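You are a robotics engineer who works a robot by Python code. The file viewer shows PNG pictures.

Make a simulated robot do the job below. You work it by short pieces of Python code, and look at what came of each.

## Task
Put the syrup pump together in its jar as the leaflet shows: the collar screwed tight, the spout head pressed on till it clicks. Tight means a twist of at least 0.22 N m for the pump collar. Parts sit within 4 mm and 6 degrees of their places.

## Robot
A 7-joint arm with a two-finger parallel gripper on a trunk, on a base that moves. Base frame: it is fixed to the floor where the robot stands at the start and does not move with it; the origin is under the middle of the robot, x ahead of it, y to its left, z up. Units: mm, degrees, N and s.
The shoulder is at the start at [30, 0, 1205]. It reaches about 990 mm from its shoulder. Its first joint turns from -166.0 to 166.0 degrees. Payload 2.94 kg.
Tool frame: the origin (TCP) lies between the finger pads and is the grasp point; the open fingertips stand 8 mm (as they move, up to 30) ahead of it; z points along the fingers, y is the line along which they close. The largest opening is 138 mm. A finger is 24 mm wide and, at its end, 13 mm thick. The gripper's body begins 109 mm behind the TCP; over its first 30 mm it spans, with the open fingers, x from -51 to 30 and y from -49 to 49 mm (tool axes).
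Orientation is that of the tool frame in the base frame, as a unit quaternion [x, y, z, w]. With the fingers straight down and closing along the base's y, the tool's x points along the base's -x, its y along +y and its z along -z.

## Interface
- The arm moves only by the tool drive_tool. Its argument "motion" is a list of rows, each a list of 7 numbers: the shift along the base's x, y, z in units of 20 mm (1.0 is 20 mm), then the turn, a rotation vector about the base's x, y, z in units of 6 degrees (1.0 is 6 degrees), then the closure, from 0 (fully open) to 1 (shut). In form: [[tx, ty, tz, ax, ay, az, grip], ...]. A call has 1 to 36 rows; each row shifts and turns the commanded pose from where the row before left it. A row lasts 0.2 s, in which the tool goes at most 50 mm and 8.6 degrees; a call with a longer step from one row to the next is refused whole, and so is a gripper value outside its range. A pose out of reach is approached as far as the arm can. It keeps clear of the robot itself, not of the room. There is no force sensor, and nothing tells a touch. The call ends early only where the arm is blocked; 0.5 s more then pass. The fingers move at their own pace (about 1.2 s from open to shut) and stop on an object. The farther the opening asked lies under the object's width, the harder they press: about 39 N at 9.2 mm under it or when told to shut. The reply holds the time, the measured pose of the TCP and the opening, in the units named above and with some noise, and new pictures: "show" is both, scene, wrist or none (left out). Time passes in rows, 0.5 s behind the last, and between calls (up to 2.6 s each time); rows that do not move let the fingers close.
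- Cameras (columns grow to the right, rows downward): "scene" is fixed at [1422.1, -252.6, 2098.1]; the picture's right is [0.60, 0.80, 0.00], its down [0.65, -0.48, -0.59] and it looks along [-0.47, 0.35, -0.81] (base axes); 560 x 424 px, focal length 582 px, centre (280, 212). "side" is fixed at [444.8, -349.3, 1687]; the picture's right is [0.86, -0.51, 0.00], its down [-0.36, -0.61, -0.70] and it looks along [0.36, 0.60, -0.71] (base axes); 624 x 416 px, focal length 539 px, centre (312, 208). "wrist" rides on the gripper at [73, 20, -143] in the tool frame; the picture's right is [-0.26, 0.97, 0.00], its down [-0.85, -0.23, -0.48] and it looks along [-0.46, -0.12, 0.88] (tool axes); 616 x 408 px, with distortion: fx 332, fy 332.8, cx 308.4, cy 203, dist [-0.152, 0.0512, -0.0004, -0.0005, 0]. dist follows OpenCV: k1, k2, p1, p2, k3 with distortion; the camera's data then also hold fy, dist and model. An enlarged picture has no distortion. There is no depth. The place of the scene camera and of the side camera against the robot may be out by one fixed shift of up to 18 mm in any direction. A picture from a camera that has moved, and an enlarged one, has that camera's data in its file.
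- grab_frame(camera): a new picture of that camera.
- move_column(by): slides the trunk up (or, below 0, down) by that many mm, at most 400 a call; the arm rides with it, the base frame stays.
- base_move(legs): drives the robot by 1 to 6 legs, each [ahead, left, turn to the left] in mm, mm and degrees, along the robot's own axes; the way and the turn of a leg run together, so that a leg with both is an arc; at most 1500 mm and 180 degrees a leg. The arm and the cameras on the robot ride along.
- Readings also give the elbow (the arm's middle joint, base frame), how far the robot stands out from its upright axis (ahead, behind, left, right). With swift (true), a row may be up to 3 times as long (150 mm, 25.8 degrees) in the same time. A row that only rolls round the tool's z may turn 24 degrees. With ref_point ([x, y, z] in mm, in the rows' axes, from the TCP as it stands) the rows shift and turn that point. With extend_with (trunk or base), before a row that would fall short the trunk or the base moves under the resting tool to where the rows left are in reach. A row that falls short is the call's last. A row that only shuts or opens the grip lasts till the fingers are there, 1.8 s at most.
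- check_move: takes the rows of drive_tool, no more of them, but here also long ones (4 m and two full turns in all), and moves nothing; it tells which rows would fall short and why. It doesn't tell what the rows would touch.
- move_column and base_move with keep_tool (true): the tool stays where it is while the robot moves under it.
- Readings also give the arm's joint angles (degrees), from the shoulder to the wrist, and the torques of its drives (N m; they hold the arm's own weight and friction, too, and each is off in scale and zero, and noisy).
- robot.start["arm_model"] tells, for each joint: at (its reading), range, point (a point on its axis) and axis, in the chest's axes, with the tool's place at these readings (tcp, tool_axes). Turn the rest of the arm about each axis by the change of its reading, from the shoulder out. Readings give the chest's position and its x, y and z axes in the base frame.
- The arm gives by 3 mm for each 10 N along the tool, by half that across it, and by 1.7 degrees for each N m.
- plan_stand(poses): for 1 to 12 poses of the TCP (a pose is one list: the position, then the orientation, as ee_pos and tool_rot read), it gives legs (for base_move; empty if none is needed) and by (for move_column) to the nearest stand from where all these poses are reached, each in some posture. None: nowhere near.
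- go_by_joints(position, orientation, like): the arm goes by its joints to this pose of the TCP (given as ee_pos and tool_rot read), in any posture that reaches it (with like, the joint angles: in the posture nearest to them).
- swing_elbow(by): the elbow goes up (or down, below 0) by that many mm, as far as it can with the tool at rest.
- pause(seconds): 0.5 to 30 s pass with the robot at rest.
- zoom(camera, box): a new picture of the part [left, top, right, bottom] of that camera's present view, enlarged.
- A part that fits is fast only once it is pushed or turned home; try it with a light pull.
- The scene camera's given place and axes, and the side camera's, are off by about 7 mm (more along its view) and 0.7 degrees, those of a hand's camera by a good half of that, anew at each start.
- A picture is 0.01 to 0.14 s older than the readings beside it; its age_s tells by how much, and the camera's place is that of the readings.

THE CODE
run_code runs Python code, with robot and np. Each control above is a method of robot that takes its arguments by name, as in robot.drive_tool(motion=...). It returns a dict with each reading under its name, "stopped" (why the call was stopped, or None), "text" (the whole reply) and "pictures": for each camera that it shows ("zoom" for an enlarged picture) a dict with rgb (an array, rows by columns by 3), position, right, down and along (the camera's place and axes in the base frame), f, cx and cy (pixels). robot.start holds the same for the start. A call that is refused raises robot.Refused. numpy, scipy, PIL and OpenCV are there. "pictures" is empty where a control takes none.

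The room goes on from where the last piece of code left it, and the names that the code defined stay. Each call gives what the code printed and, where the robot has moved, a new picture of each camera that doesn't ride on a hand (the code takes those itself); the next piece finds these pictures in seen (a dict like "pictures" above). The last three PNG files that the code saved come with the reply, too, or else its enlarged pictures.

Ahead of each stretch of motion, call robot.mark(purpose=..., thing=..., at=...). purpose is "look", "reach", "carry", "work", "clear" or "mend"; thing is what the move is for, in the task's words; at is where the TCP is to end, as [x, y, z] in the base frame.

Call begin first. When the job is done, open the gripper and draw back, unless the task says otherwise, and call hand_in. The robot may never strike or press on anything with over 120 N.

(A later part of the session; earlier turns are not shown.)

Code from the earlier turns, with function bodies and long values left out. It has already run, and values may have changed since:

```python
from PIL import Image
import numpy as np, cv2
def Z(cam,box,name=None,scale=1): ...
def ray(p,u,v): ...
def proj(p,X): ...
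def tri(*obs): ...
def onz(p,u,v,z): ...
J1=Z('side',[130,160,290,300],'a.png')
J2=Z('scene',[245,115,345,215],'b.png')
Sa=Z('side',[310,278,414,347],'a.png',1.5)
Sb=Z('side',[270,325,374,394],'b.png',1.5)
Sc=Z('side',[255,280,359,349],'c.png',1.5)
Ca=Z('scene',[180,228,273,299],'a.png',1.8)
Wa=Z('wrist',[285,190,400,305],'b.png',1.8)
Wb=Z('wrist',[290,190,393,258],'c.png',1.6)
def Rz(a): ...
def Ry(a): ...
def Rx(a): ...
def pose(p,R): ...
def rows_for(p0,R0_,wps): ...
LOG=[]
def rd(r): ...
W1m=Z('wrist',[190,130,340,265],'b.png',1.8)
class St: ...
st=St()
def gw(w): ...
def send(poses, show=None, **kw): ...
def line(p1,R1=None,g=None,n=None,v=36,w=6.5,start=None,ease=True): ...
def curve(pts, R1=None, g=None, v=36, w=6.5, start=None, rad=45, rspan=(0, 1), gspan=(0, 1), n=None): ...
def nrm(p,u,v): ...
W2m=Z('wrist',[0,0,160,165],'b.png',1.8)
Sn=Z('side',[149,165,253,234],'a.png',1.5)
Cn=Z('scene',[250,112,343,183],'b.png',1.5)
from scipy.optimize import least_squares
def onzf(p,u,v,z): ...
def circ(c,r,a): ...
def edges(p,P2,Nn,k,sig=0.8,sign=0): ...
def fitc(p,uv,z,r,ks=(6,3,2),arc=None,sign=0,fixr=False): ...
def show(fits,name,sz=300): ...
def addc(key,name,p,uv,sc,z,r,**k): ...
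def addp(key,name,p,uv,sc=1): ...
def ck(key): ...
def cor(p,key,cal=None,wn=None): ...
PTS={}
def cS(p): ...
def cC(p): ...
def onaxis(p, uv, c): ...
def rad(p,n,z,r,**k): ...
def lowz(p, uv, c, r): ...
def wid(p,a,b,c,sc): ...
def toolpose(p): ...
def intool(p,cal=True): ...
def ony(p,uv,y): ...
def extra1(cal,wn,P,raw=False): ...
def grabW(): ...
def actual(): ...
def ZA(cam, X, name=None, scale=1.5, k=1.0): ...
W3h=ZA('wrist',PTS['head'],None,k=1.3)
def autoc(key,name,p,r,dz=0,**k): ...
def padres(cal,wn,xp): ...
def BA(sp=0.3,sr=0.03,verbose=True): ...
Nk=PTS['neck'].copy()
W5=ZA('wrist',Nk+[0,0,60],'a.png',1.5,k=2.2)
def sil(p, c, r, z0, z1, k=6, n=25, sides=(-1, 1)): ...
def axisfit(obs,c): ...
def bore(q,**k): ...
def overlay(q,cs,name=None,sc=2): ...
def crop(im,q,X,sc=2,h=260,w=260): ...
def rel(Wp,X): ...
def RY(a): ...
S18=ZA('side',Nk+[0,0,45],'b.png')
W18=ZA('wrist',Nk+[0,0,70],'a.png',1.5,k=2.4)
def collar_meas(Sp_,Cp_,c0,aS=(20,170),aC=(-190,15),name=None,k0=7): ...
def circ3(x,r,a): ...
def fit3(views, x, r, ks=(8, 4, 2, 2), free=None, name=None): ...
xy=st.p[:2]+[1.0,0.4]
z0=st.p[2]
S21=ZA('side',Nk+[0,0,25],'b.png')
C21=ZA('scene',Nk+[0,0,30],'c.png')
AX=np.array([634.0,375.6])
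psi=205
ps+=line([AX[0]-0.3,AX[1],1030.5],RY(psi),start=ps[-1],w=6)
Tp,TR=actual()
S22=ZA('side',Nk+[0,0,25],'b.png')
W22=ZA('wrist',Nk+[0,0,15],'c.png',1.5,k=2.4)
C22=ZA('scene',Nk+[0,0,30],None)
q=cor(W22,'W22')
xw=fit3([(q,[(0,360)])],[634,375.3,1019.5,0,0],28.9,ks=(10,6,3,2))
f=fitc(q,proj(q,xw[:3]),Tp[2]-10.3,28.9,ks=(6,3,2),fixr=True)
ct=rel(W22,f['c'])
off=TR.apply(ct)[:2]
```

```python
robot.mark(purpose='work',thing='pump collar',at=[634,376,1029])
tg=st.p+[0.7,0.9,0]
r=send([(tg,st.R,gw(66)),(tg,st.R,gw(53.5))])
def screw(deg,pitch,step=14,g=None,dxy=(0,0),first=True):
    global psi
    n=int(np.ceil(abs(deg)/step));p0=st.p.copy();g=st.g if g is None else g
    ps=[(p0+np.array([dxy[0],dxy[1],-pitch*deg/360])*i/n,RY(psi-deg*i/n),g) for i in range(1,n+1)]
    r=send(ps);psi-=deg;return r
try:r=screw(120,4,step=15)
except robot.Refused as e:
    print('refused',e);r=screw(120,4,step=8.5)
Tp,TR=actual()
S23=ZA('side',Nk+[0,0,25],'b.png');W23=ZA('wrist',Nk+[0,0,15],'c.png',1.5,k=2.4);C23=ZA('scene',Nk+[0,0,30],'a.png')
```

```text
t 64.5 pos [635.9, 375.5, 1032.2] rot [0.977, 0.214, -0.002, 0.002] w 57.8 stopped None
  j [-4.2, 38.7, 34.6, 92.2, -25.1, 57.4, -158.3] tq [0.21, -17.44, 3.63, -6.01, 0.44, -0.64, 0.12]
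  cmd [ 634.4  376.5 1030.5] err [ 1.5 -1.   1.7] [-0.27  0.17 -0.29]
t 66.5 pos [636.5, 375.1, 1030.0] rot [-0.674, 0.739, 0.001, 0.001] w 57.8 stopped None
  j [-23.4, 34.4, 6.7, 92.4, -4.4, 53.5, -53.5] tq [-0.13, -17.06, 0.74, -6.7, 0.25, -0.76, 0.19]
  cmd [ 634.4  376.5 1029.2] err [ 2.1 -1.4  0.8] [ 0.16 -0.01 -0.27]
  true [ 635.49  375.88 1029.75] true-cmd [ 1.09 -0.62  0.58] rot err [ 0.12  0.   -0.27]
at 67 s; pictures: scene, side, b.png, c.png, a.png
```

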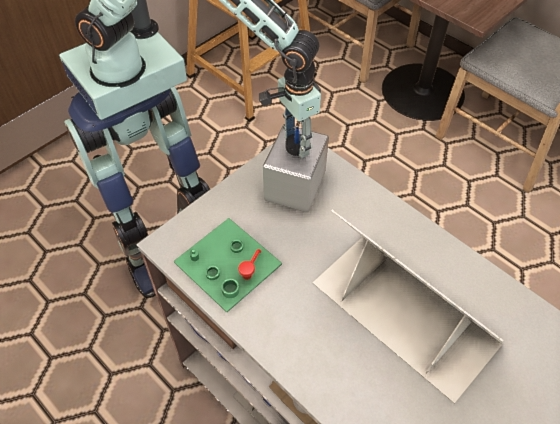

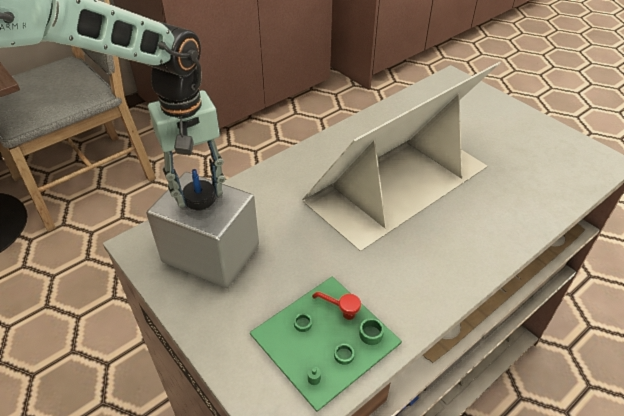

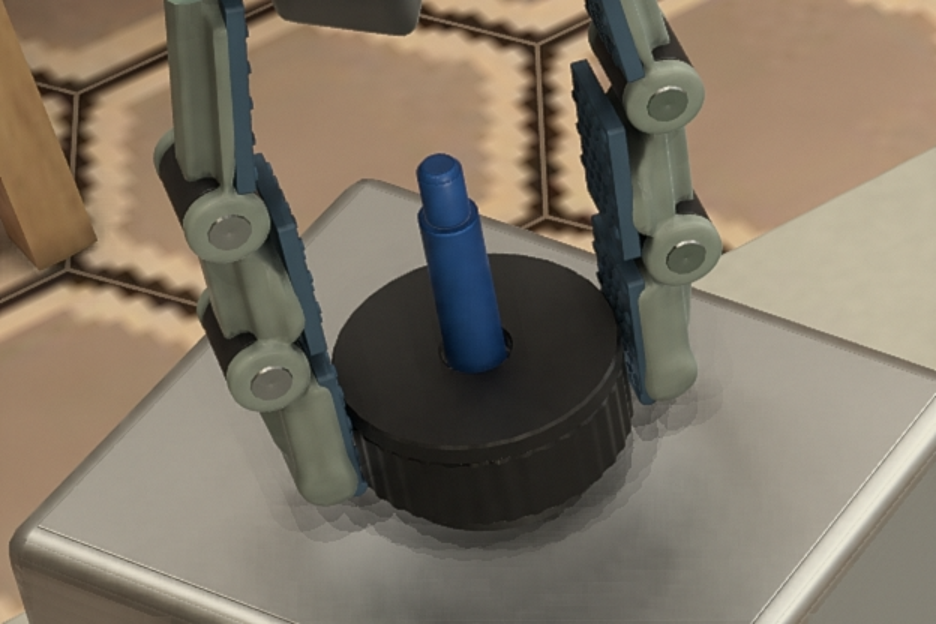

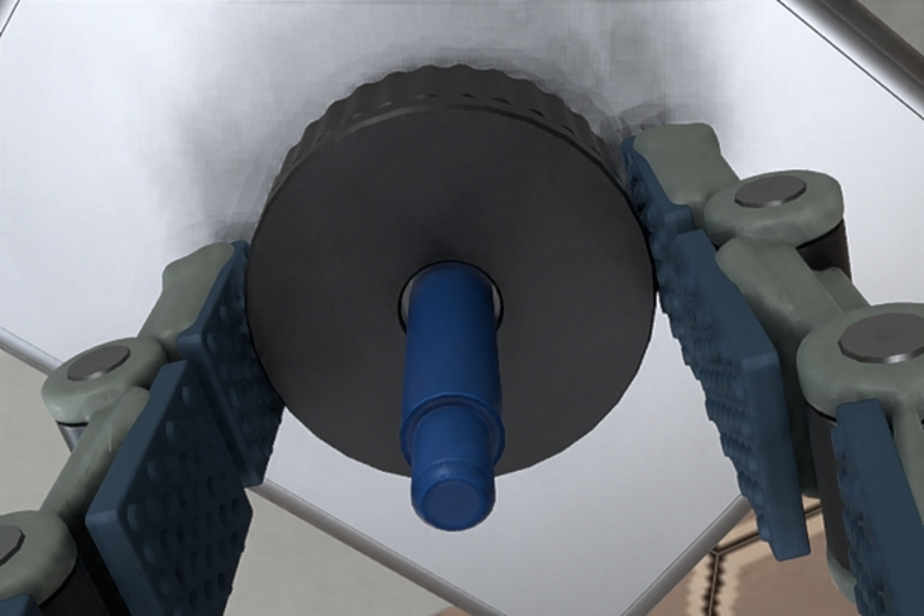

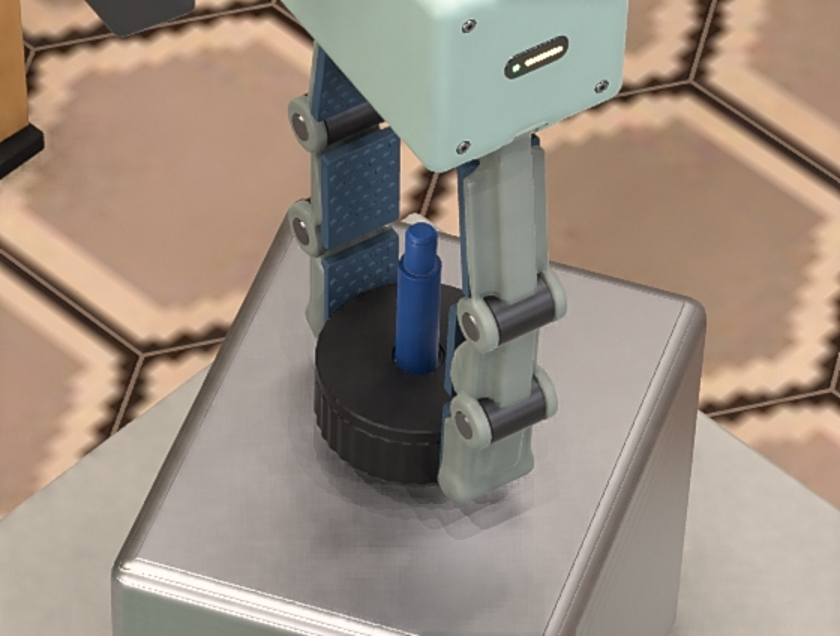

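```python
CA=np.array([634.03,375.8])
def zfit(p,z,arcs,r=28.85,ks=(6,3,2)):
    for k in ks:
        a=np.radians(np.concatenate([np.arange(a0,a1,2.) for a0,a1 in arcs]))
        P2=proj(p,circ([*CA,z],r,a));T=proj(p,circ([*CA,z],r,a+1e-3))-P2;Nn=np.stack([T[:,1],-T[:,0]],1);Nn/=np.linalg.norm(Nn,axis=1)[:,None]
        E,ok=edges(p,P2,Nn,k)
        f=least_squares(lambda y:((proj(p,circ([*CA,y[0]],r,a[ok]))-E[ok])*Nn[ok]).sum(1),[z],loss='cauchy',f_scale=.5);z=f.x[0]
    return round(z,2),round(float(np.median(abs(f.fun))),2)
for n,s in (('22',S22),('23',S23)):print(n,zfit(cS(s),1019.5,[(45,65)]),zfit(cS(s),1019.5,[(205,270)],ks=(4,2)))
print('stem shoulder etc; jar top z',tri((cS(Sn),7/1.5,409/1.5),(cC(Cn),314/1.5,119/1.5)),tri((cS(Sn),911/1.5,268/1.5),(cC(Cn),538/1.5,573/1.5)))
print('collar bottom on mat',lowz(cS(Sb),np.array((313,379))/1.5,PTS['collar'],29.3),'head bottom',lowz(cS(Sa),np.array((351,378))/1.5,PTS['head'],11.75),'neck bottom',lowz(cS(Sn),np.array((470,411))/1.5,PTS['neck'],22.4))
print([ (l['clock'],l['joint torques'][6]) for l in LOG])
```

```text
22 (np.float64(1020.19), 0.0) (np.float64(1020.11), 0.38)
23 (np.float64(1019.19), 0.0) (np.float64(1019.1), 0.25)
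stem shoulder etc; jar top z (array([545.8, 403.1, 989.5]), [0.4, 0.4]) (array([722.5, 348.5, 988.8]), [0.5, 0.5])
collar bottom on mat 849.4 head bottom 848.2 neck bottom 989.9
[(2.0, 0.2), (4.7, 0.19), (8.9, 0.22), (10.5, 0.21), (15.2, 0.14), (17.8, 0.23), (18.5, 0.25), (21.9, 0.13), (22.5, 0.26), (26.2, 0.16), (27.8, 0.19), (28.6, 0.23), (32.6, 0.19), (34.2, 0.27), (38.7, 0.16), (40.3, 0.27), (41.7, 0.24), (42.9, 0.17), (48.8, 0.2), (50.6, 0.25), (55.5, 0.2), (58.2, 0.19), (59.5, 0.24), (61.4, 0.15), (63.8, 0.23), (64.5, 0.12), (66.5, 0.19)]
at 67 s; pictures: none, as the robot has not moved
```

```python
robot.mark(purpose='work',thing='pump collar',at=[634,376,1027])
r=screw(225,3,step=19);Tp,TR=actual();print(psi)
S24=ZA('side',Nk+[0,0,25],'b.png');W24=grabW();Image.fromarray(W24['rgb']).save('c.png');C24=ZA('scene',Nk+[0,0,30],'a.png')
```

```text
t 69.4 pos [635.0, 374.9, 1028.4] rot [0.939, 0.343, 0.002, -0.001] w 57.8 stopped None
  j [-58.4, 41.7, -43.5, 92.9, 32.4, 58.5, 144.5] tq [0.38, -16.4, -2.02, -5.42, 0.08, -0.33, 0.18]
  cmd [ 634.4  376.5 1027.3] err [ 0.6 -1.6  1.1] [ 0.19 -0.18  0.13]
  true [ 635.57  375.   1028.36] true-cmd [ 1.17 -1.5   1.07] rot err [ 0.15 -0.22  0.08]
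-140
at 69 s; pictures: scene, side, b.png, c.png, a.png
```

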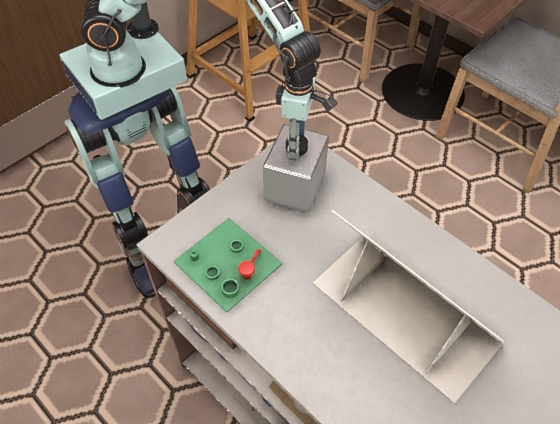

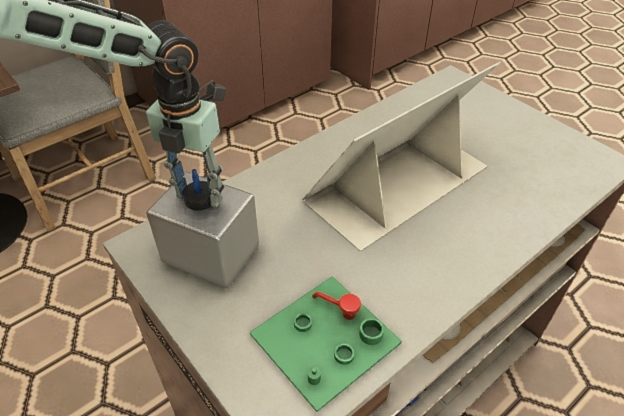

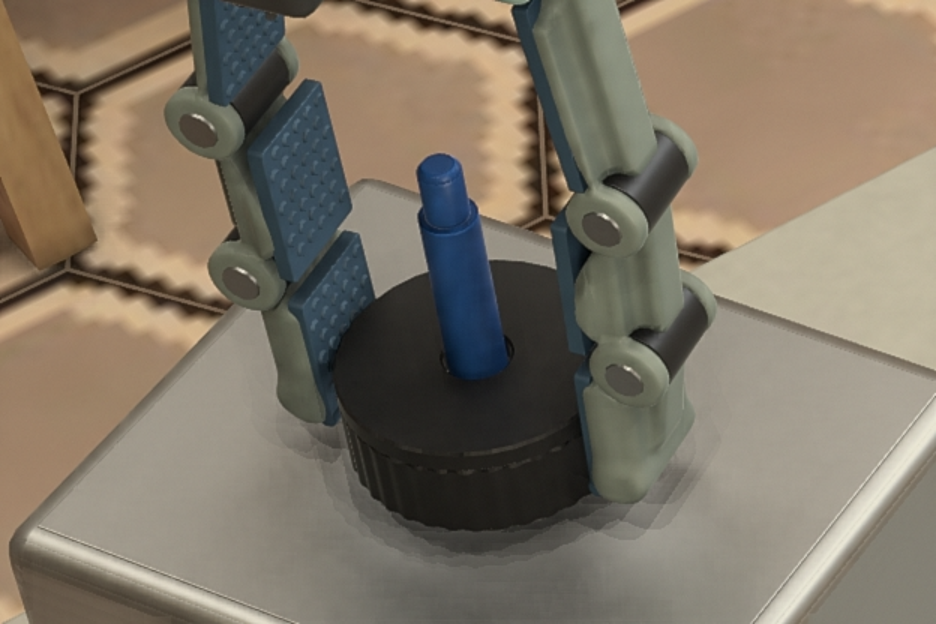

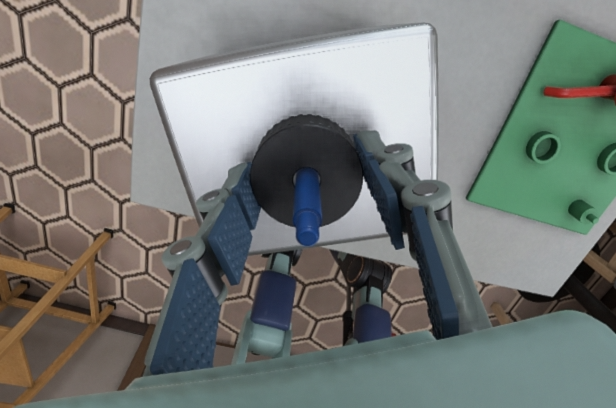

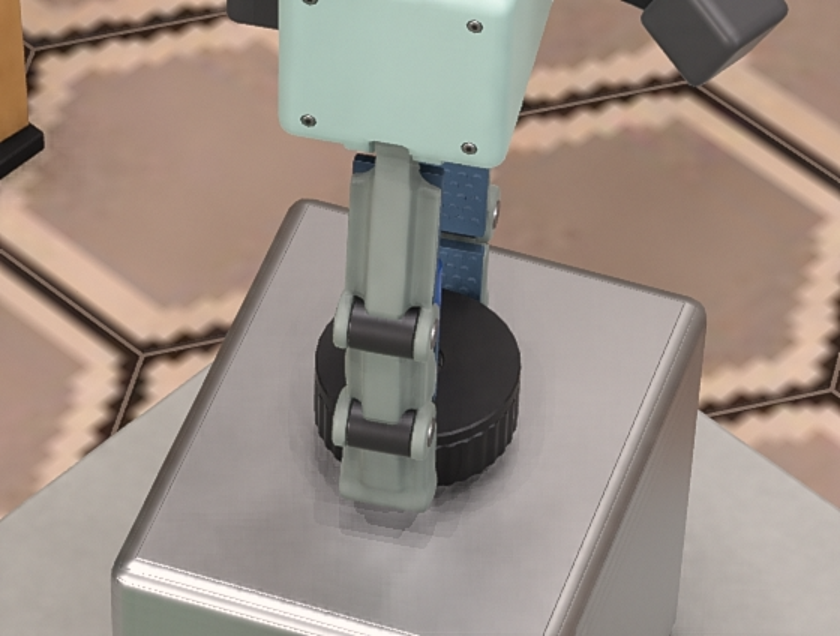

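```python
print(zfit(cS(S24),1017.3,[(45,65)]),zfit(cS(S24),1017.3,[(205,270)],ks=(4,2)))
print('collar bottom',lowz(cS(S24),np.array((505,527))/1.5,np.r_[CA,0],29.3))
# thickness of the collar's top wall from the earlier view through its hole
q=cor(W18,'W18');Image.fromarray(W18['rgb'][190:320,250:375]).resize((750,780),Image.BICUBIC).point(lambda v:255*(v/255)**0.5).save('a.png')
Image.fromarray(S18['rgb'][40:120,230:320]).resize((900,800),Image.BICUBIC).point(lambda v:255*(v/255)**0.5).save('b.png')
```

```text
(np.float64(1017.35), 0.25) (np.float64(1017.19), 0.17)
collar bottom 997.0
at 69 s; pictures: a.png, b.png
```

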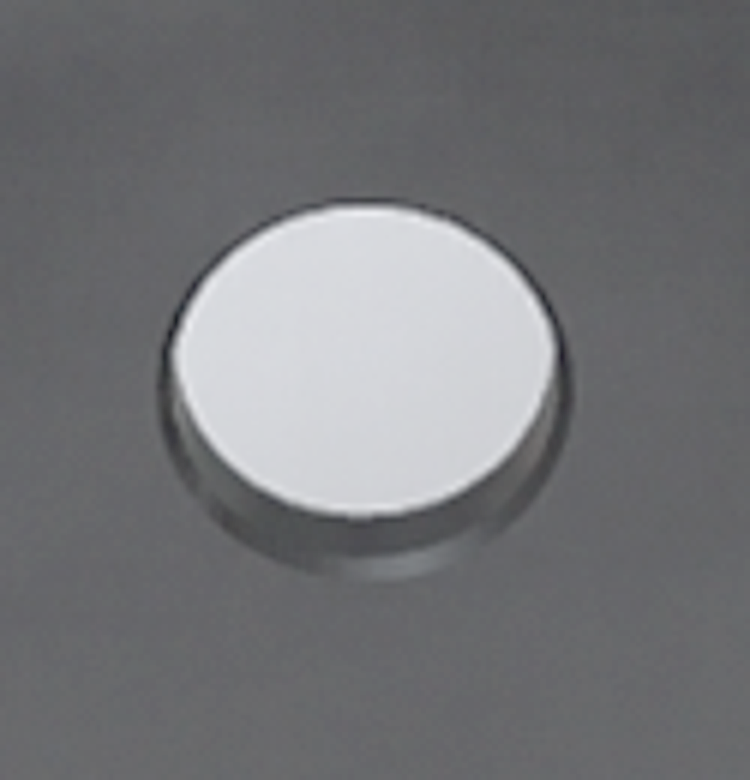

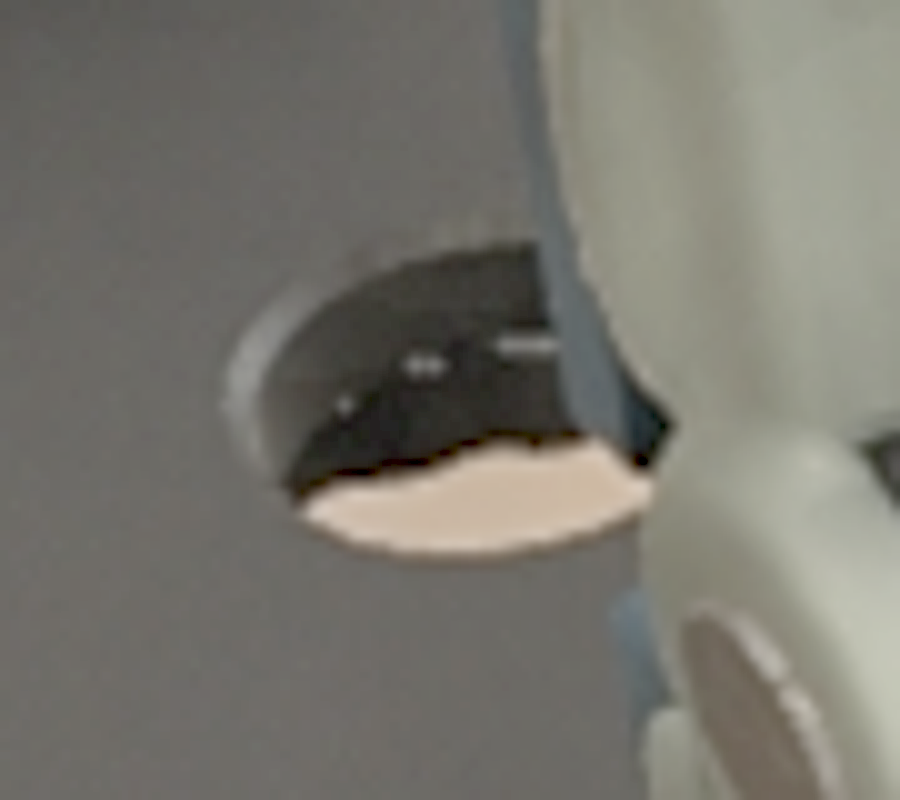

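```python
robot.mark(purpose='work',thing='pump collar',at=[634,376,1027])
TURN=345
def rewind_rows(p,psi0,psi1,z1,gopen,gclose):
    ps=[(p.copy(),RY(psi0),gopen)];n=int(np.ceil(abs(psi1-psi0)/22.5))
    for i in range(1,n+1):ps.append((np.array([p[0],p[1],p[2]+(z1-p[2])*i/n]),RY(psi0+(psi1-psi0)*i/n),gopen))
    return ps
ps=[(st.p+[0,0,-0.09],RY(-151),st.g),(st.p+[0,0,-0.17],RY(-160),st.g)]
ps+=rewind_rows(ps[-1][0],-160,210,1027.5,gw(70),None)
print(robot.check_move(motion=rows_for(st.p,st.R,[(p,R) for p,R,g in ps]))['text'])
r=send(ps);psi=210;TURN+=20;Tp,TR=actual()
def ctool(name=None):
    Wp=ZA('wrist',[*CA,zc],name,1.5,k=2.4);q=cor(Wp,'wrist');Tp,TR=toolpose(Wp)
    f=fitc(q,proj(q,[*CA,zc]),zc,28.9,ks=(10,6,3,2),fixr=True,arc=(-150,150));ct=rel(Wp,f['c']);print('collar in tool',ct.round(2),'world',TR.apply(ct)[:2].round(2),round(f['res'],2));return TR.apply(ct)[:2]
zc=1017.1;off=ctool('c.png')
```

```text
every row is in reach
t 74.1 pos [635.0, 376.0, 1027.1] rot [0.965, 0.261, 0.001, 0.001] w 70.3 stopped None
  j [-3.7, 39.2, 35.5, 92.6, -26.4, 56.7, -162.8] tq [1.38, -17.26, 2.99, -5.97, -0.01, -0.28, 0.27]
  cmd [ 634.4  376.5 1027.5] err [ 0.6 -0.5 -0.4] [-0.08 -0.14  0.27]
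  true [ 635.94  375.76 1025.29] true-cmd [ 1.54 -0.74 -2.21] rot err [-0.23 -0.23  0.37]
collar in tool [0.56 0.74 8.19] world [ 0.89 -0.39] 0.05
at 74 s; pictures: scene, side, c.png
```

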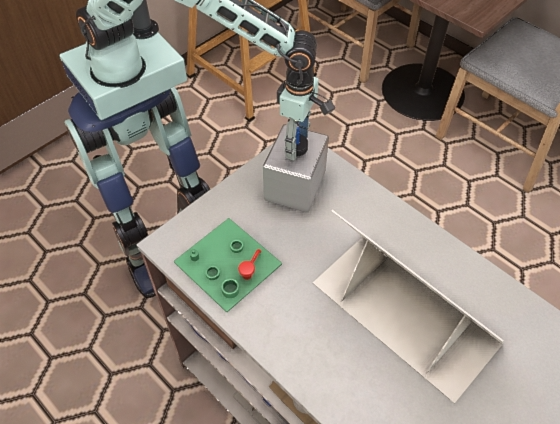

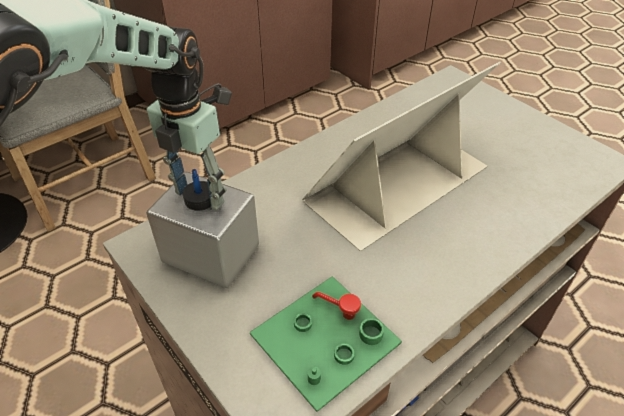

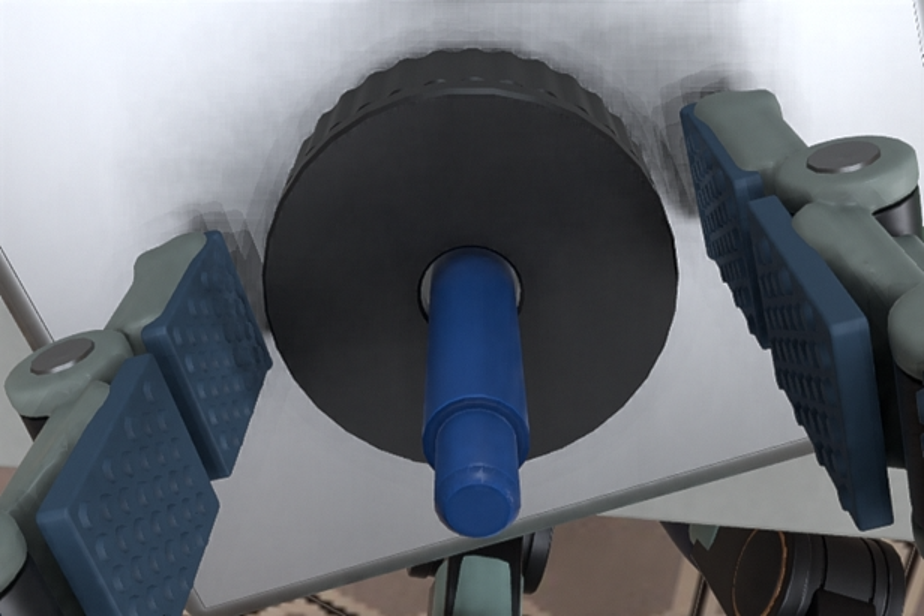

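```python
robot.mark(purpose='work',thing='pump collar',at=[634,376,1024])
r=send([(st.p+[0.4,-0.3,0],st.R,gw(55.6))])
for d in (150,120,100):
    r=screw(d,3,step=19);TURN+=d
    s=ZA('side',Nk+[0,0,25],'b.png');zc=1020.15-TURN/120
    print('TURN',TURN,'psi',psi,'expect',round(zc,2),zfit(cS(s),zc,[(55,70)],ks=(5,2)),zfit(cS(s),zc,[(230,265)],ks=(4,2)))
    if abs(r['joint torques'][6]-0.2)>0.13 or r['stopped']:break
C25=ZA('scene',Nk+[0,0,30],'a.png')
```

```text
t 74.6 pos [635.2, 375.6, 1027.0] rot [0.966, 0.258, 0.001, 0.002] w 58.2 stopped None
  j [-3.8, 39.2, 35.3, 92.6, -26.3, 56.7, -162.4] tq [0.76, -17.92, 2.94, -6.53, -0.16, -0.37, 0.29]
  cmd [ 634.8  376.2 1027.5] err [ 0.4 -0.6 -0.5] [-0.19 -0.17 -0.09]
t 76.6 pos [635.0, 374.7, 1024.1] rot [-0.498, 0.867, 0.001, -0.002] w 58.2 stopped None
  j [-27.6, 34.7, 1.0, 92.4, -0.6, 53.1, -31.2] tq [-0.17, -17.57, 0.52, -7.53, 0.23, -0.98, 0.25]
  cmd [ 634.8  376.2 1026.2] err [ 0.2 -1.5 -2.2] [-0.02  0.26 -0.25]
TURN 515 psi 60 expect 1015.86 (np.float64(1015.89), 0.19) (np.float64(1015.77), 0.13)
t 78.5 pos [636.2, 374.6, 1024.8] rot [0.504, 0.864, 0.001, 0.001] w 58.2 stopped None
  j [-46.4, 36.8, -25.1, 93.0, 18.2, 54.1, 75.1] tq [0.55, -17.59, -1.7, -6.53, -0.04, -0.18, 0.2]
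  cmd [ 634.8  376.2 1025.2] err [ 1.4 -1.6 -0.5] [ 0.04 -0.16 -0.51]
TURN 635 psi -60 expect 1014.86 (np.float64(1014.96), 0.0) (np.float64(1014.8), 0.03)
t 80.0 pos [636.5, 375.4, 1023.1] rot [0.985, 0.171, 0.003, 0.0] w 58.2 stopped None
  j [-60.9, 43.8, -47.6, 93.1, 36.4, 59.5, 162.2] tq [-0.8, -16.17, -2.14, -5.36, 0.36, 0.56, 0.26]
  cmd [ 634.8  376.2 1024.4] err [ 1.7 -0.8 -1.3] [ 0.06 -0.34 -0.3 ]
TURN 735 psi -160 expect 1014.02 (np.float64(1014.09), 0.08) (np.float64(1013.96), 0.24)
at 80 s; pictures: scene, side, b.png, a.png
```

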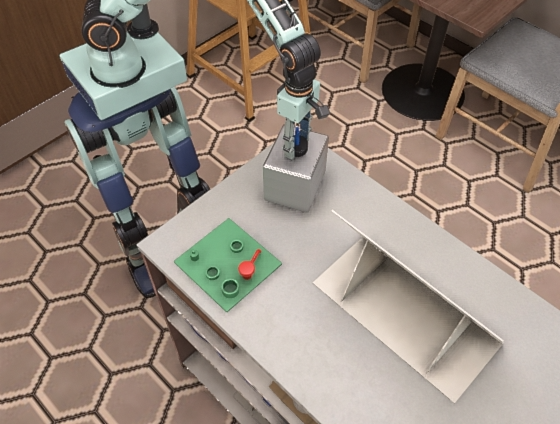

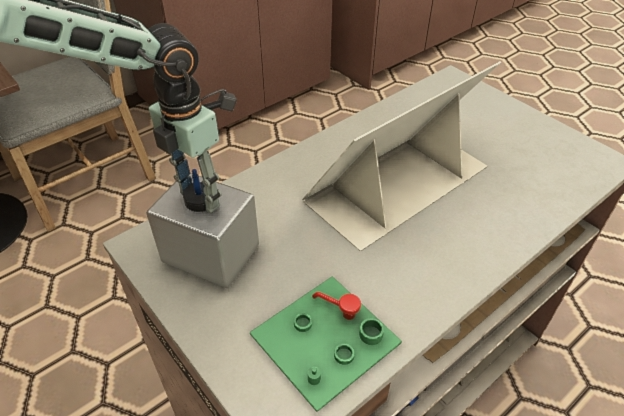

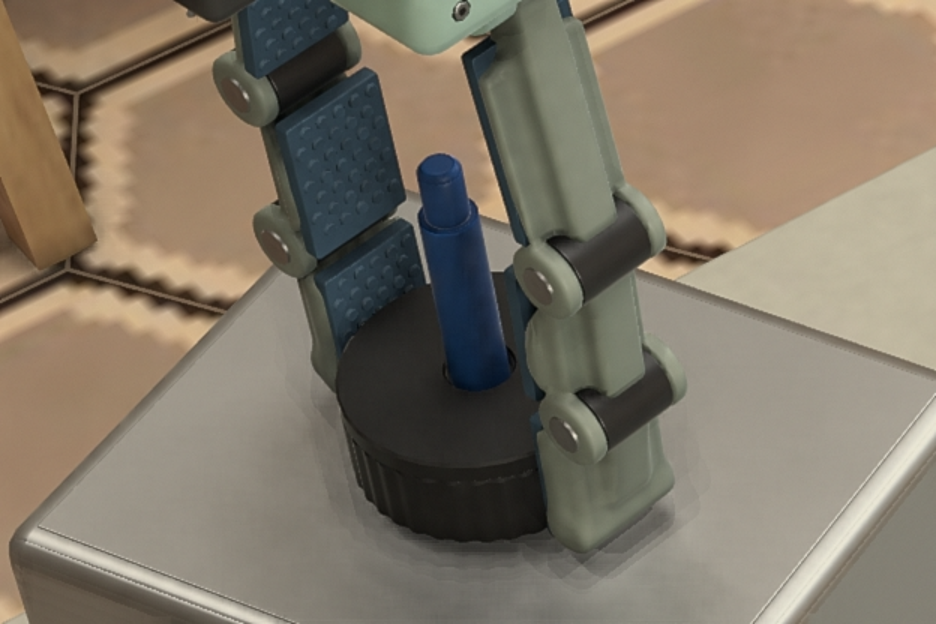

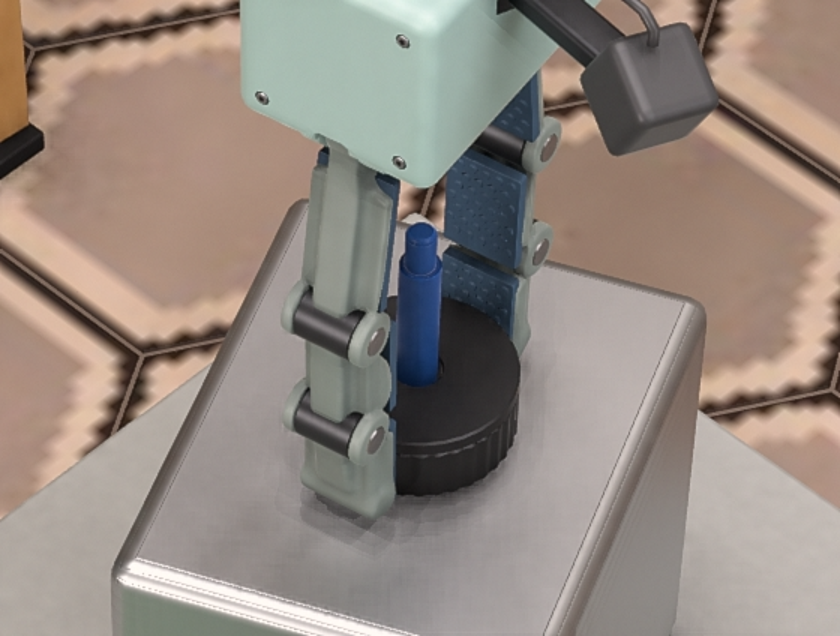

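```python
robot.mark(purpose='work',thing='pump collar',at=[634,376,1023])
ps=rewind_rows(st.p.copy(),-160,210,1026.0,gw(70),None);ps.append((ps[-1][0],ps[-1][1],gw(55.6)))
r=send(ps);psi=210
for d in (150,90,60):
    r=screw(d,3,step=19);TURN+=d
    s=ZA('side',Nk+[0,0,25],'b.png');zc=1020.15-TURN/120
    print('TURN',TURN,'psi',psi,'expect',round(zc,2),zfit(cS(s),zc,[(55,70)],ks=(5,2)),zfit(cS(s),zc,[(230,265)],ks=(4,2)))
    if abs(r['joint torques'][6]-0.2)>0.13 or r['stopped']:break
C25=ZA('scene',Nk+[0,0,30],'a.png')
```

```text
t 85.0 pos [633.9, 373.7, 1025.6] rot [0.966, 0.259, -0.001, -0.001] w 56.9 stopped None
  j [-3.2, 39.4, 35.8, 92.9, -26.3, 56.5, -162.6] tq [0.31, -17.4, 3.35, -5.99, 0.26, -0.46, 0.22]
  cmd [ 634.8  376.2 1026. ] err [-0.9 -2.5 -0.4] [0.08 0.14 0.02]
t 87.0 pos [636.5, 375.2, 1023.6] rot [-0.498, 0.867, 0.004, 0.0] w 56.9 stopped None
  j [-27.3, 34.8, 1.2, 92.6, -0.4, 52.6, -31.4] tq [1.4, -17.33, 0.42, -5.93, -0.07, -0.25, 0.19]
  cmd [ 634.8  376.2 1024.8] err [ 1.7 -1.  -1.1] [ 0.4   0.23 -0.25]
TURN 885 psi 60 expect 1012.77 (np.float64(1012.9), 0.1) (np.float64(1012.71), 0.13)
t 88.9 pos [636.2, 374.7, 1023.1] rot [0.26, 0.966, 0.001, -0.001] w 56.9 stopped None
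  j [-41.5, 35.9, -18.4, 92.9, 13.5, 53.5, 48.1] tq [0.03, -17.96, -0.63, -5.14, 0.02, 0.81, 0.27]
  cmd [ 634.8  376.2 1024. ] err [ 1.4 -1.5 -0.9] [ 0.14  0.08 -0.13]
TURN 975 psi -30 expect 1012.02 (np.float64(1012.68), 0.25) (np.float64(1012.19), 0.78)
t 90.1 pos [636.1, 374.8, 1023.3] rot [0.708, 0.706, 0.002, -0.001] w 56.4 stopped None
  j [-51.7, 38.6, -33.1, 93.2, 24.8, 55.4, 99.9] tq [1.34, -17.13, -2.7, -4.09, -0.24, 0.69, 0.37]
  cmd [ 634.8  376.2 1023.5] err [ 1.3 -1.4 -0.2] [ 0.24 -0.08 -0.16]
TURN 1035 psi -90 expect 1011.52 (np.float64(1012.64), 0.06) (np.float64(1012.42), 0.25)
at 90 s; pictures: scene, side, b.png, a.png
```

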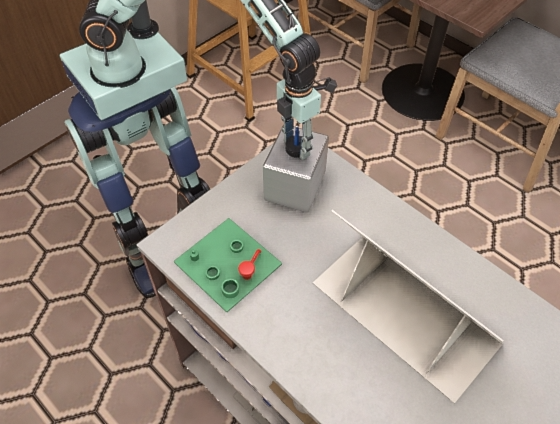

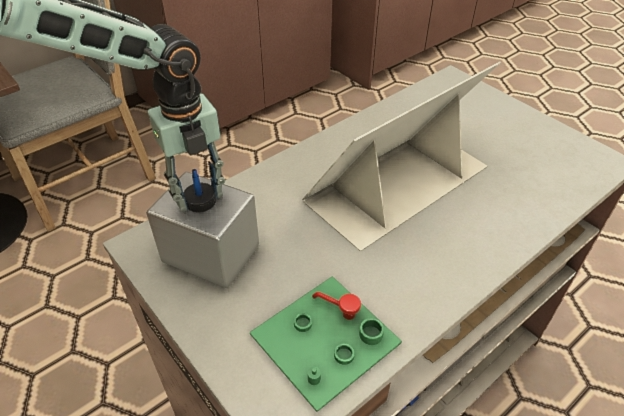

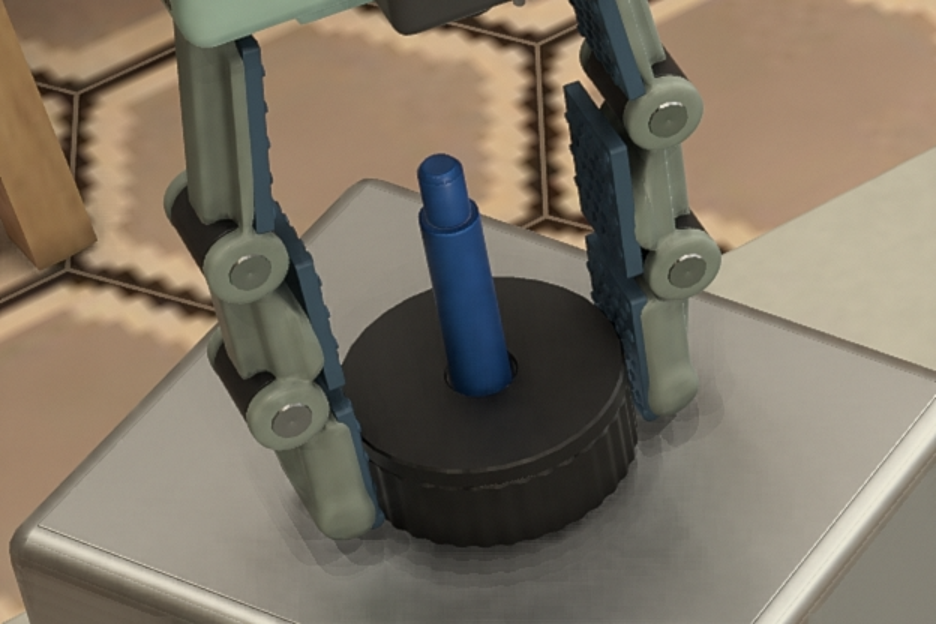

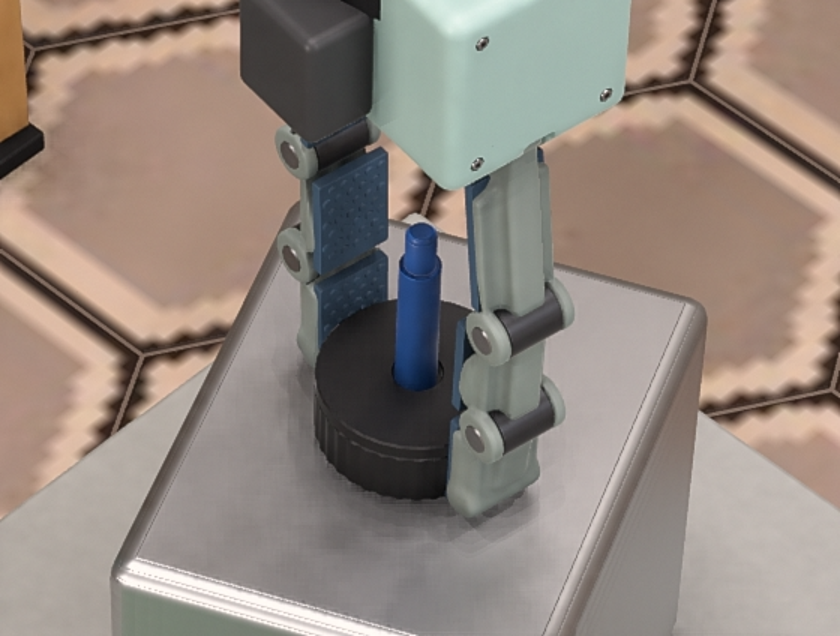

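```python
robot.mark(purpose='work',thing='pump collar',at=[634,376,1023])
Wref=ZA('wrist',[*CA,1012.6],None,1.5,k=2.4);Sref=ZA('side',Nk+[0,0,25],None)
ps=[(st.p,st.R,gw(52))]+[(st.p,RY(psi-d),gw(52)) for d in (1.5,3)]
r=send(ps);psi-=3;actual()
Wn=ZA('wrist',[*CA,1012.6],'c.png',1.5,k=2.4);s=ZA('side',Nk+[0,0,25],'b.png');print(zfit(cS(s),1012.6,[(55,70)],ks=(5,2)))
```

```text
t 91.2 pos [636.1, 375.5, 1023.4] rot [0.717, 0.697, 0.001, 0.0] w 56.7 stopped None
  j [-52.1, 38.9, -33.6, 92.9, 24.9, 55.7, 101.6] tq [3.16, -17.07, -2.67, -5.62, 0.24, 0.26, 0.9]
  cmd [ 634.8  376.2 1023.5] err [ 1.3 -0.7 -0.1] [ 0.08 -0.08  1.38]
  true [ 634.4   377.01 1022.87] true-cmd [-0.4   0.81 -0.63] rot err [ 0.06 -0.13  1.23]
(np.float64(1012.65), 0.06)
at 91 s; pictures: scene, side, c.png, b.png
```

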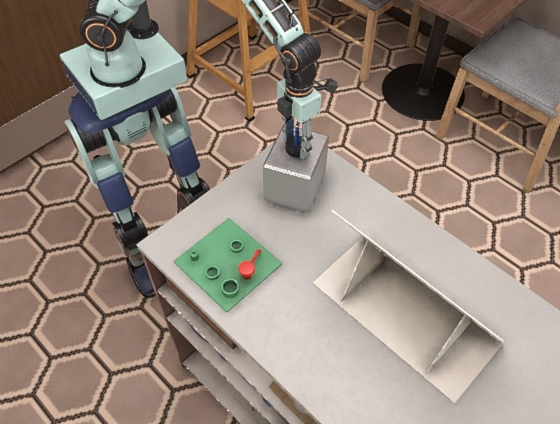

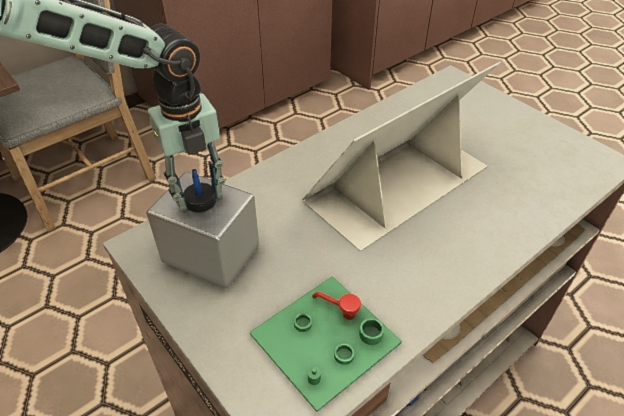

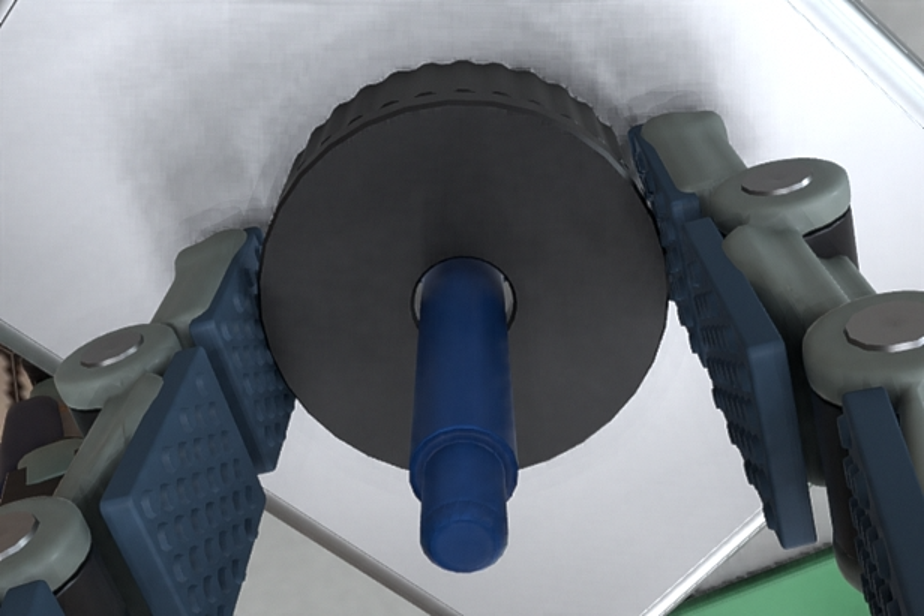

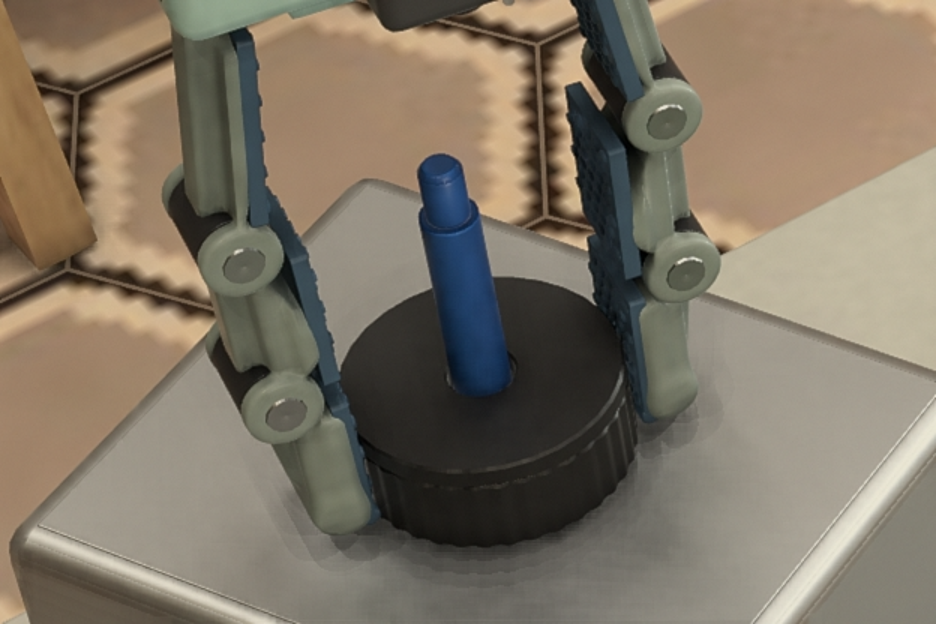

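```python
Hd=PTS['head'].copy()
# jar top seam corners
js=[tri((cS(J1),*a),(cC(J2),*b))[0] for a,b in [((127,153),(233,40)),((241,35),(421,89)),((443,103),(346,269)),((336,234),(146,217))]]
for a,b in ((3,0),(2,1),(0,1),(3,2)):
    d=js[b]-js[a];print('edge',a,b,np.linalg.norm(d).round(1),np.degrees(np.arctan2(d[1],d[0])).round(2))
def hd(p,a,b,z,sc):
    d=onzf(p,*(np.array(b)/sc),z)-onzf(p,*(np.array(a)/sc),z);return np.degrees(np.arctan2(d[1],d[0])).round(2)
print('seams',hd(cS(Sn),(570,620),(7,409),989.3,1.5),hd(cS(Sn),(627,623),(911,268),989.3,1.5),hd(cC(Cn),(538,573),(690,213),989.3,1.5),hd(cC(Cn),(140,467),(538,573),989.3,1.5),hd(cor(W5,'W5'),(75,291),(285,0),989.3,1.5),hd(cor(W5,'W5'),(727,0),(863,137),989.3,1.5))
Sh=ZA('side',Hd+[-15,25,-15],'a.png');Ch=ZA('scene',Hd+[-15,25,-15],'b.png')
tipX=tri((cS(Sc),535/1.5,152/1.5),(cC(Ca),862/1.8,250/1.8),(cor(Wb,'W0'),866/1.6,375/1.6),(cor(W2m,'W2'),508/1.8,267/1.8),(cor(W1m,'W1'),788/1.8,308/1.8));print(tipX);d=tipX[0]-Hd;print(np.degrees(np.arctan2(d[1],d[0])),np.linalg.norm(d[:2]))
print(hd(cor(W3h,'W3'),(980-616,99),(1095-616,0),868,1))
```

```text
edge 3 0 152.4 123.71
edge 2 1 153.8 124.22
edge 0 1 122.8 34.58
edge 3 2 124.1 33.93
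seams 124.09 34.06 124.04 34.53 124.26 34.08
(array([757. , 168.4, 853.4]), [0.2, 0.4, 0.2, 0.2, 0.2])
119.89764890169116 73.09959526699588
116.01
at 91 s; pictures: a.png, b.png
```

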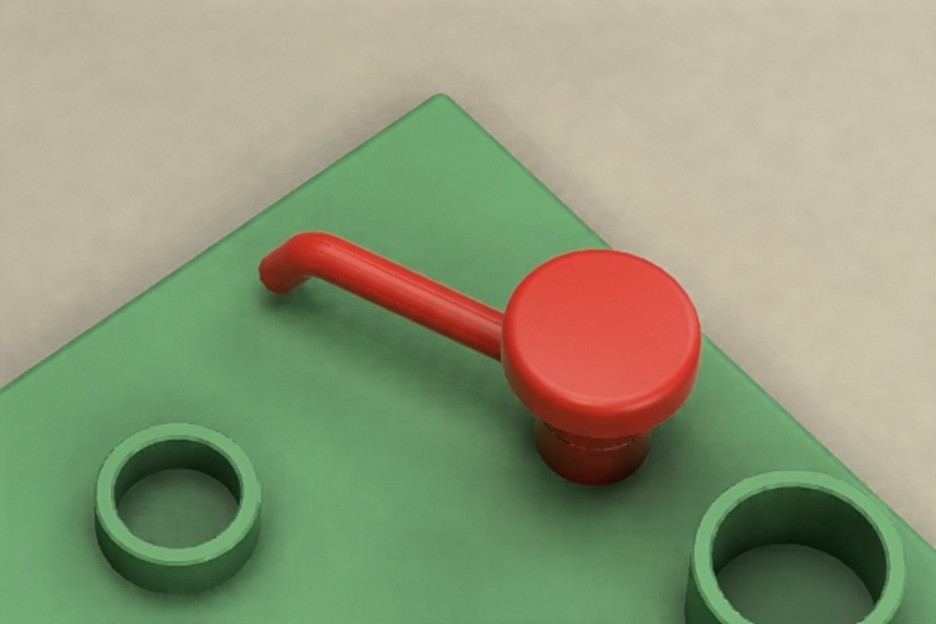

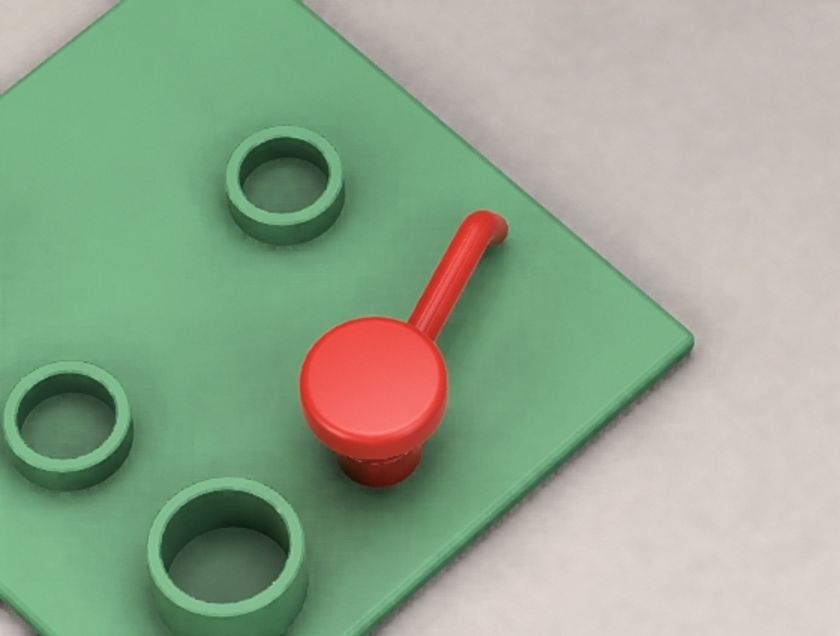

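```python
for z0,z1,r_ in ((849.5,856,11.75),(877.5,882,19.6)):
    print(axisfit([sil(cS(Sh),Hd,r_,z0,z1,k=4),sil(cC(Ch),Hd,r_,z0,z1,k=4)],Hd))
x=fit3([(cor(W3h,'W3'),[(-110,100)]),(cS(Sh),[(-60,110)]),(cC(Ch),[(70,240)]),(cor(W2m,'W2'),[(-150,20)]),(cor(Wa,'W0'),[(-80,80)])],[*Hd[:2],884,0,0],19.4,ks=(5,3,2,2),name='a.png')
x=fit3([(cS(Sh),[(150,310)]),(cC(Ch),[(-100,50)]),(cor(Wb,'W0'),[(130,230)])],[*Hd[:2],848,0,0],11.75,ks=(5,3,2,2),name='b.png')
```

```text
[(np.float64(-0.17), np.float64(11.96), (np.float64(0.39), np.float64(0.12))), (np.float64(-0.49), np.float64(12.39), (np.float64(1.26), np.float64(0.0)))] -> offset [0.45 0.3 ] res [0. 0.]
[793.88365278 105.33244585]
[(np.float64(-0.34), np.float64(19.71), (np.float64(0.31), np.float64(0.04))), (np.float64(0.15), np.float64(19.85), (np.float64(0.05), np.float64(0.05)))] -> offset [ 0.2  -0.29] res [0. 0.]
[793.63712128 104.73721639]
circle [ 7.9423e+02  1.0487e+02  8.8615e+02 -1.3300e+00  8.2000e-01] res px 0.26
circle [793.27 105.02 847.43   2.17   7.11] res px 0.26
at 91 s; pictures: b.png
```

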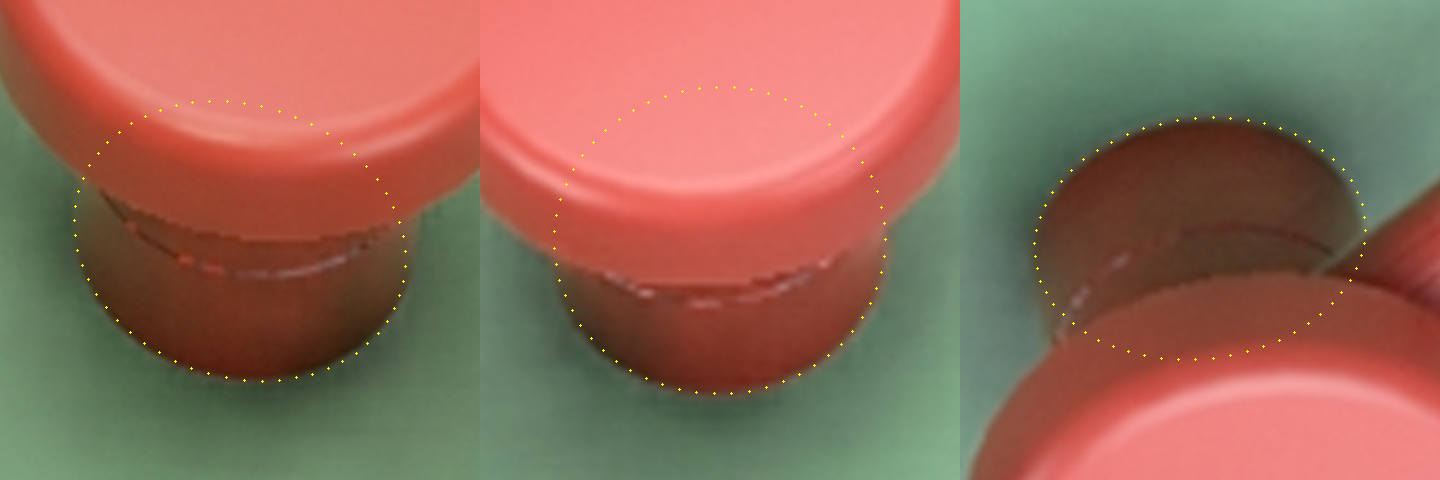

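```python
Hd=np.array([793.7,105.0,886.8])
robot.mark(purpose='clear',thing='pump collar',at=[635,376,1100])
r=send([(st.p,RY(psi+1),gw(72))]);psi=-60
robot.mark(purpose='reach',thing='spout head',at=[794,105,902])
r=send(curve([[st.p[0],st.p[1],1130],[Hd[0]+0.5,Hd[1]+1,1020],[Hd[0]+0.5,Hd[1]+1,903]],RY(psi),gw(60),rad=48,v=34,rspan=(.2,.8),gspan=(.3,.7)))
Tp,TR=actual()
S26=ZA('side',Hd,'b.png');W26=ZA('wrist',Hd,'a.png',1.5,k=2.4)
q=cor(W26,'wrist');f=fitc(q,proj(q,Hd-[0,0,2]),Hd[2]-2,19.6,ks=(14,6,3,2),arc=(-100,100));ct=rel(W26,f['c']);print(f['c'],f['r'],'in tool',ct.round(2),'world',TR.apply(ct).round(2));show([f],'c.png',500)
```

```text
t 91.9 pos [634.9, 374.9, 1023.4] rot [0.721, 0.693, 0.002, 0.0] w 71.9 stopped None
  j [-52.1, 38.8, -33.7, 93.1, 25.0, 55.6, 102.0] tq [0.44, -17.35, -2.4, -6.26, 0.13, -0.16, 0.27]
  cmd [ 634.8  376.2 1023.5] err [ 0.1 -1.3 -0.1] [ 0.16 -0.16 -0.27]
t 96.6 pos [788.6, 102.4, 914.6] rot [0.502, 0.865, -0.008, -0.007] w 62.0 stopped None
  j [-11.4, 61.9, -24.6, 66.0, 25.0, 58.6, 44.9] tq [0.07, -11.16, 0.69, -4.41, 1.02, -4.05, 0.21]
  cmd [794.2 106.  903. ] err [-5.6 -3.6 11.6] [-0.39  1.15 -0.26]
  true [789.55 103.56 913.48] true-cmd [-4.65 -2.44 10.48] rot err [-0.25  1.42 -0.24]
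[792.2941431  117.29179741 884.8       ] 29.350428615900253 in tool [10.31  9.88 28.55] world [  2.74  13.73 -28.68]
at 97 s; pictures: scene, side, b.png, a.png, c.png
```

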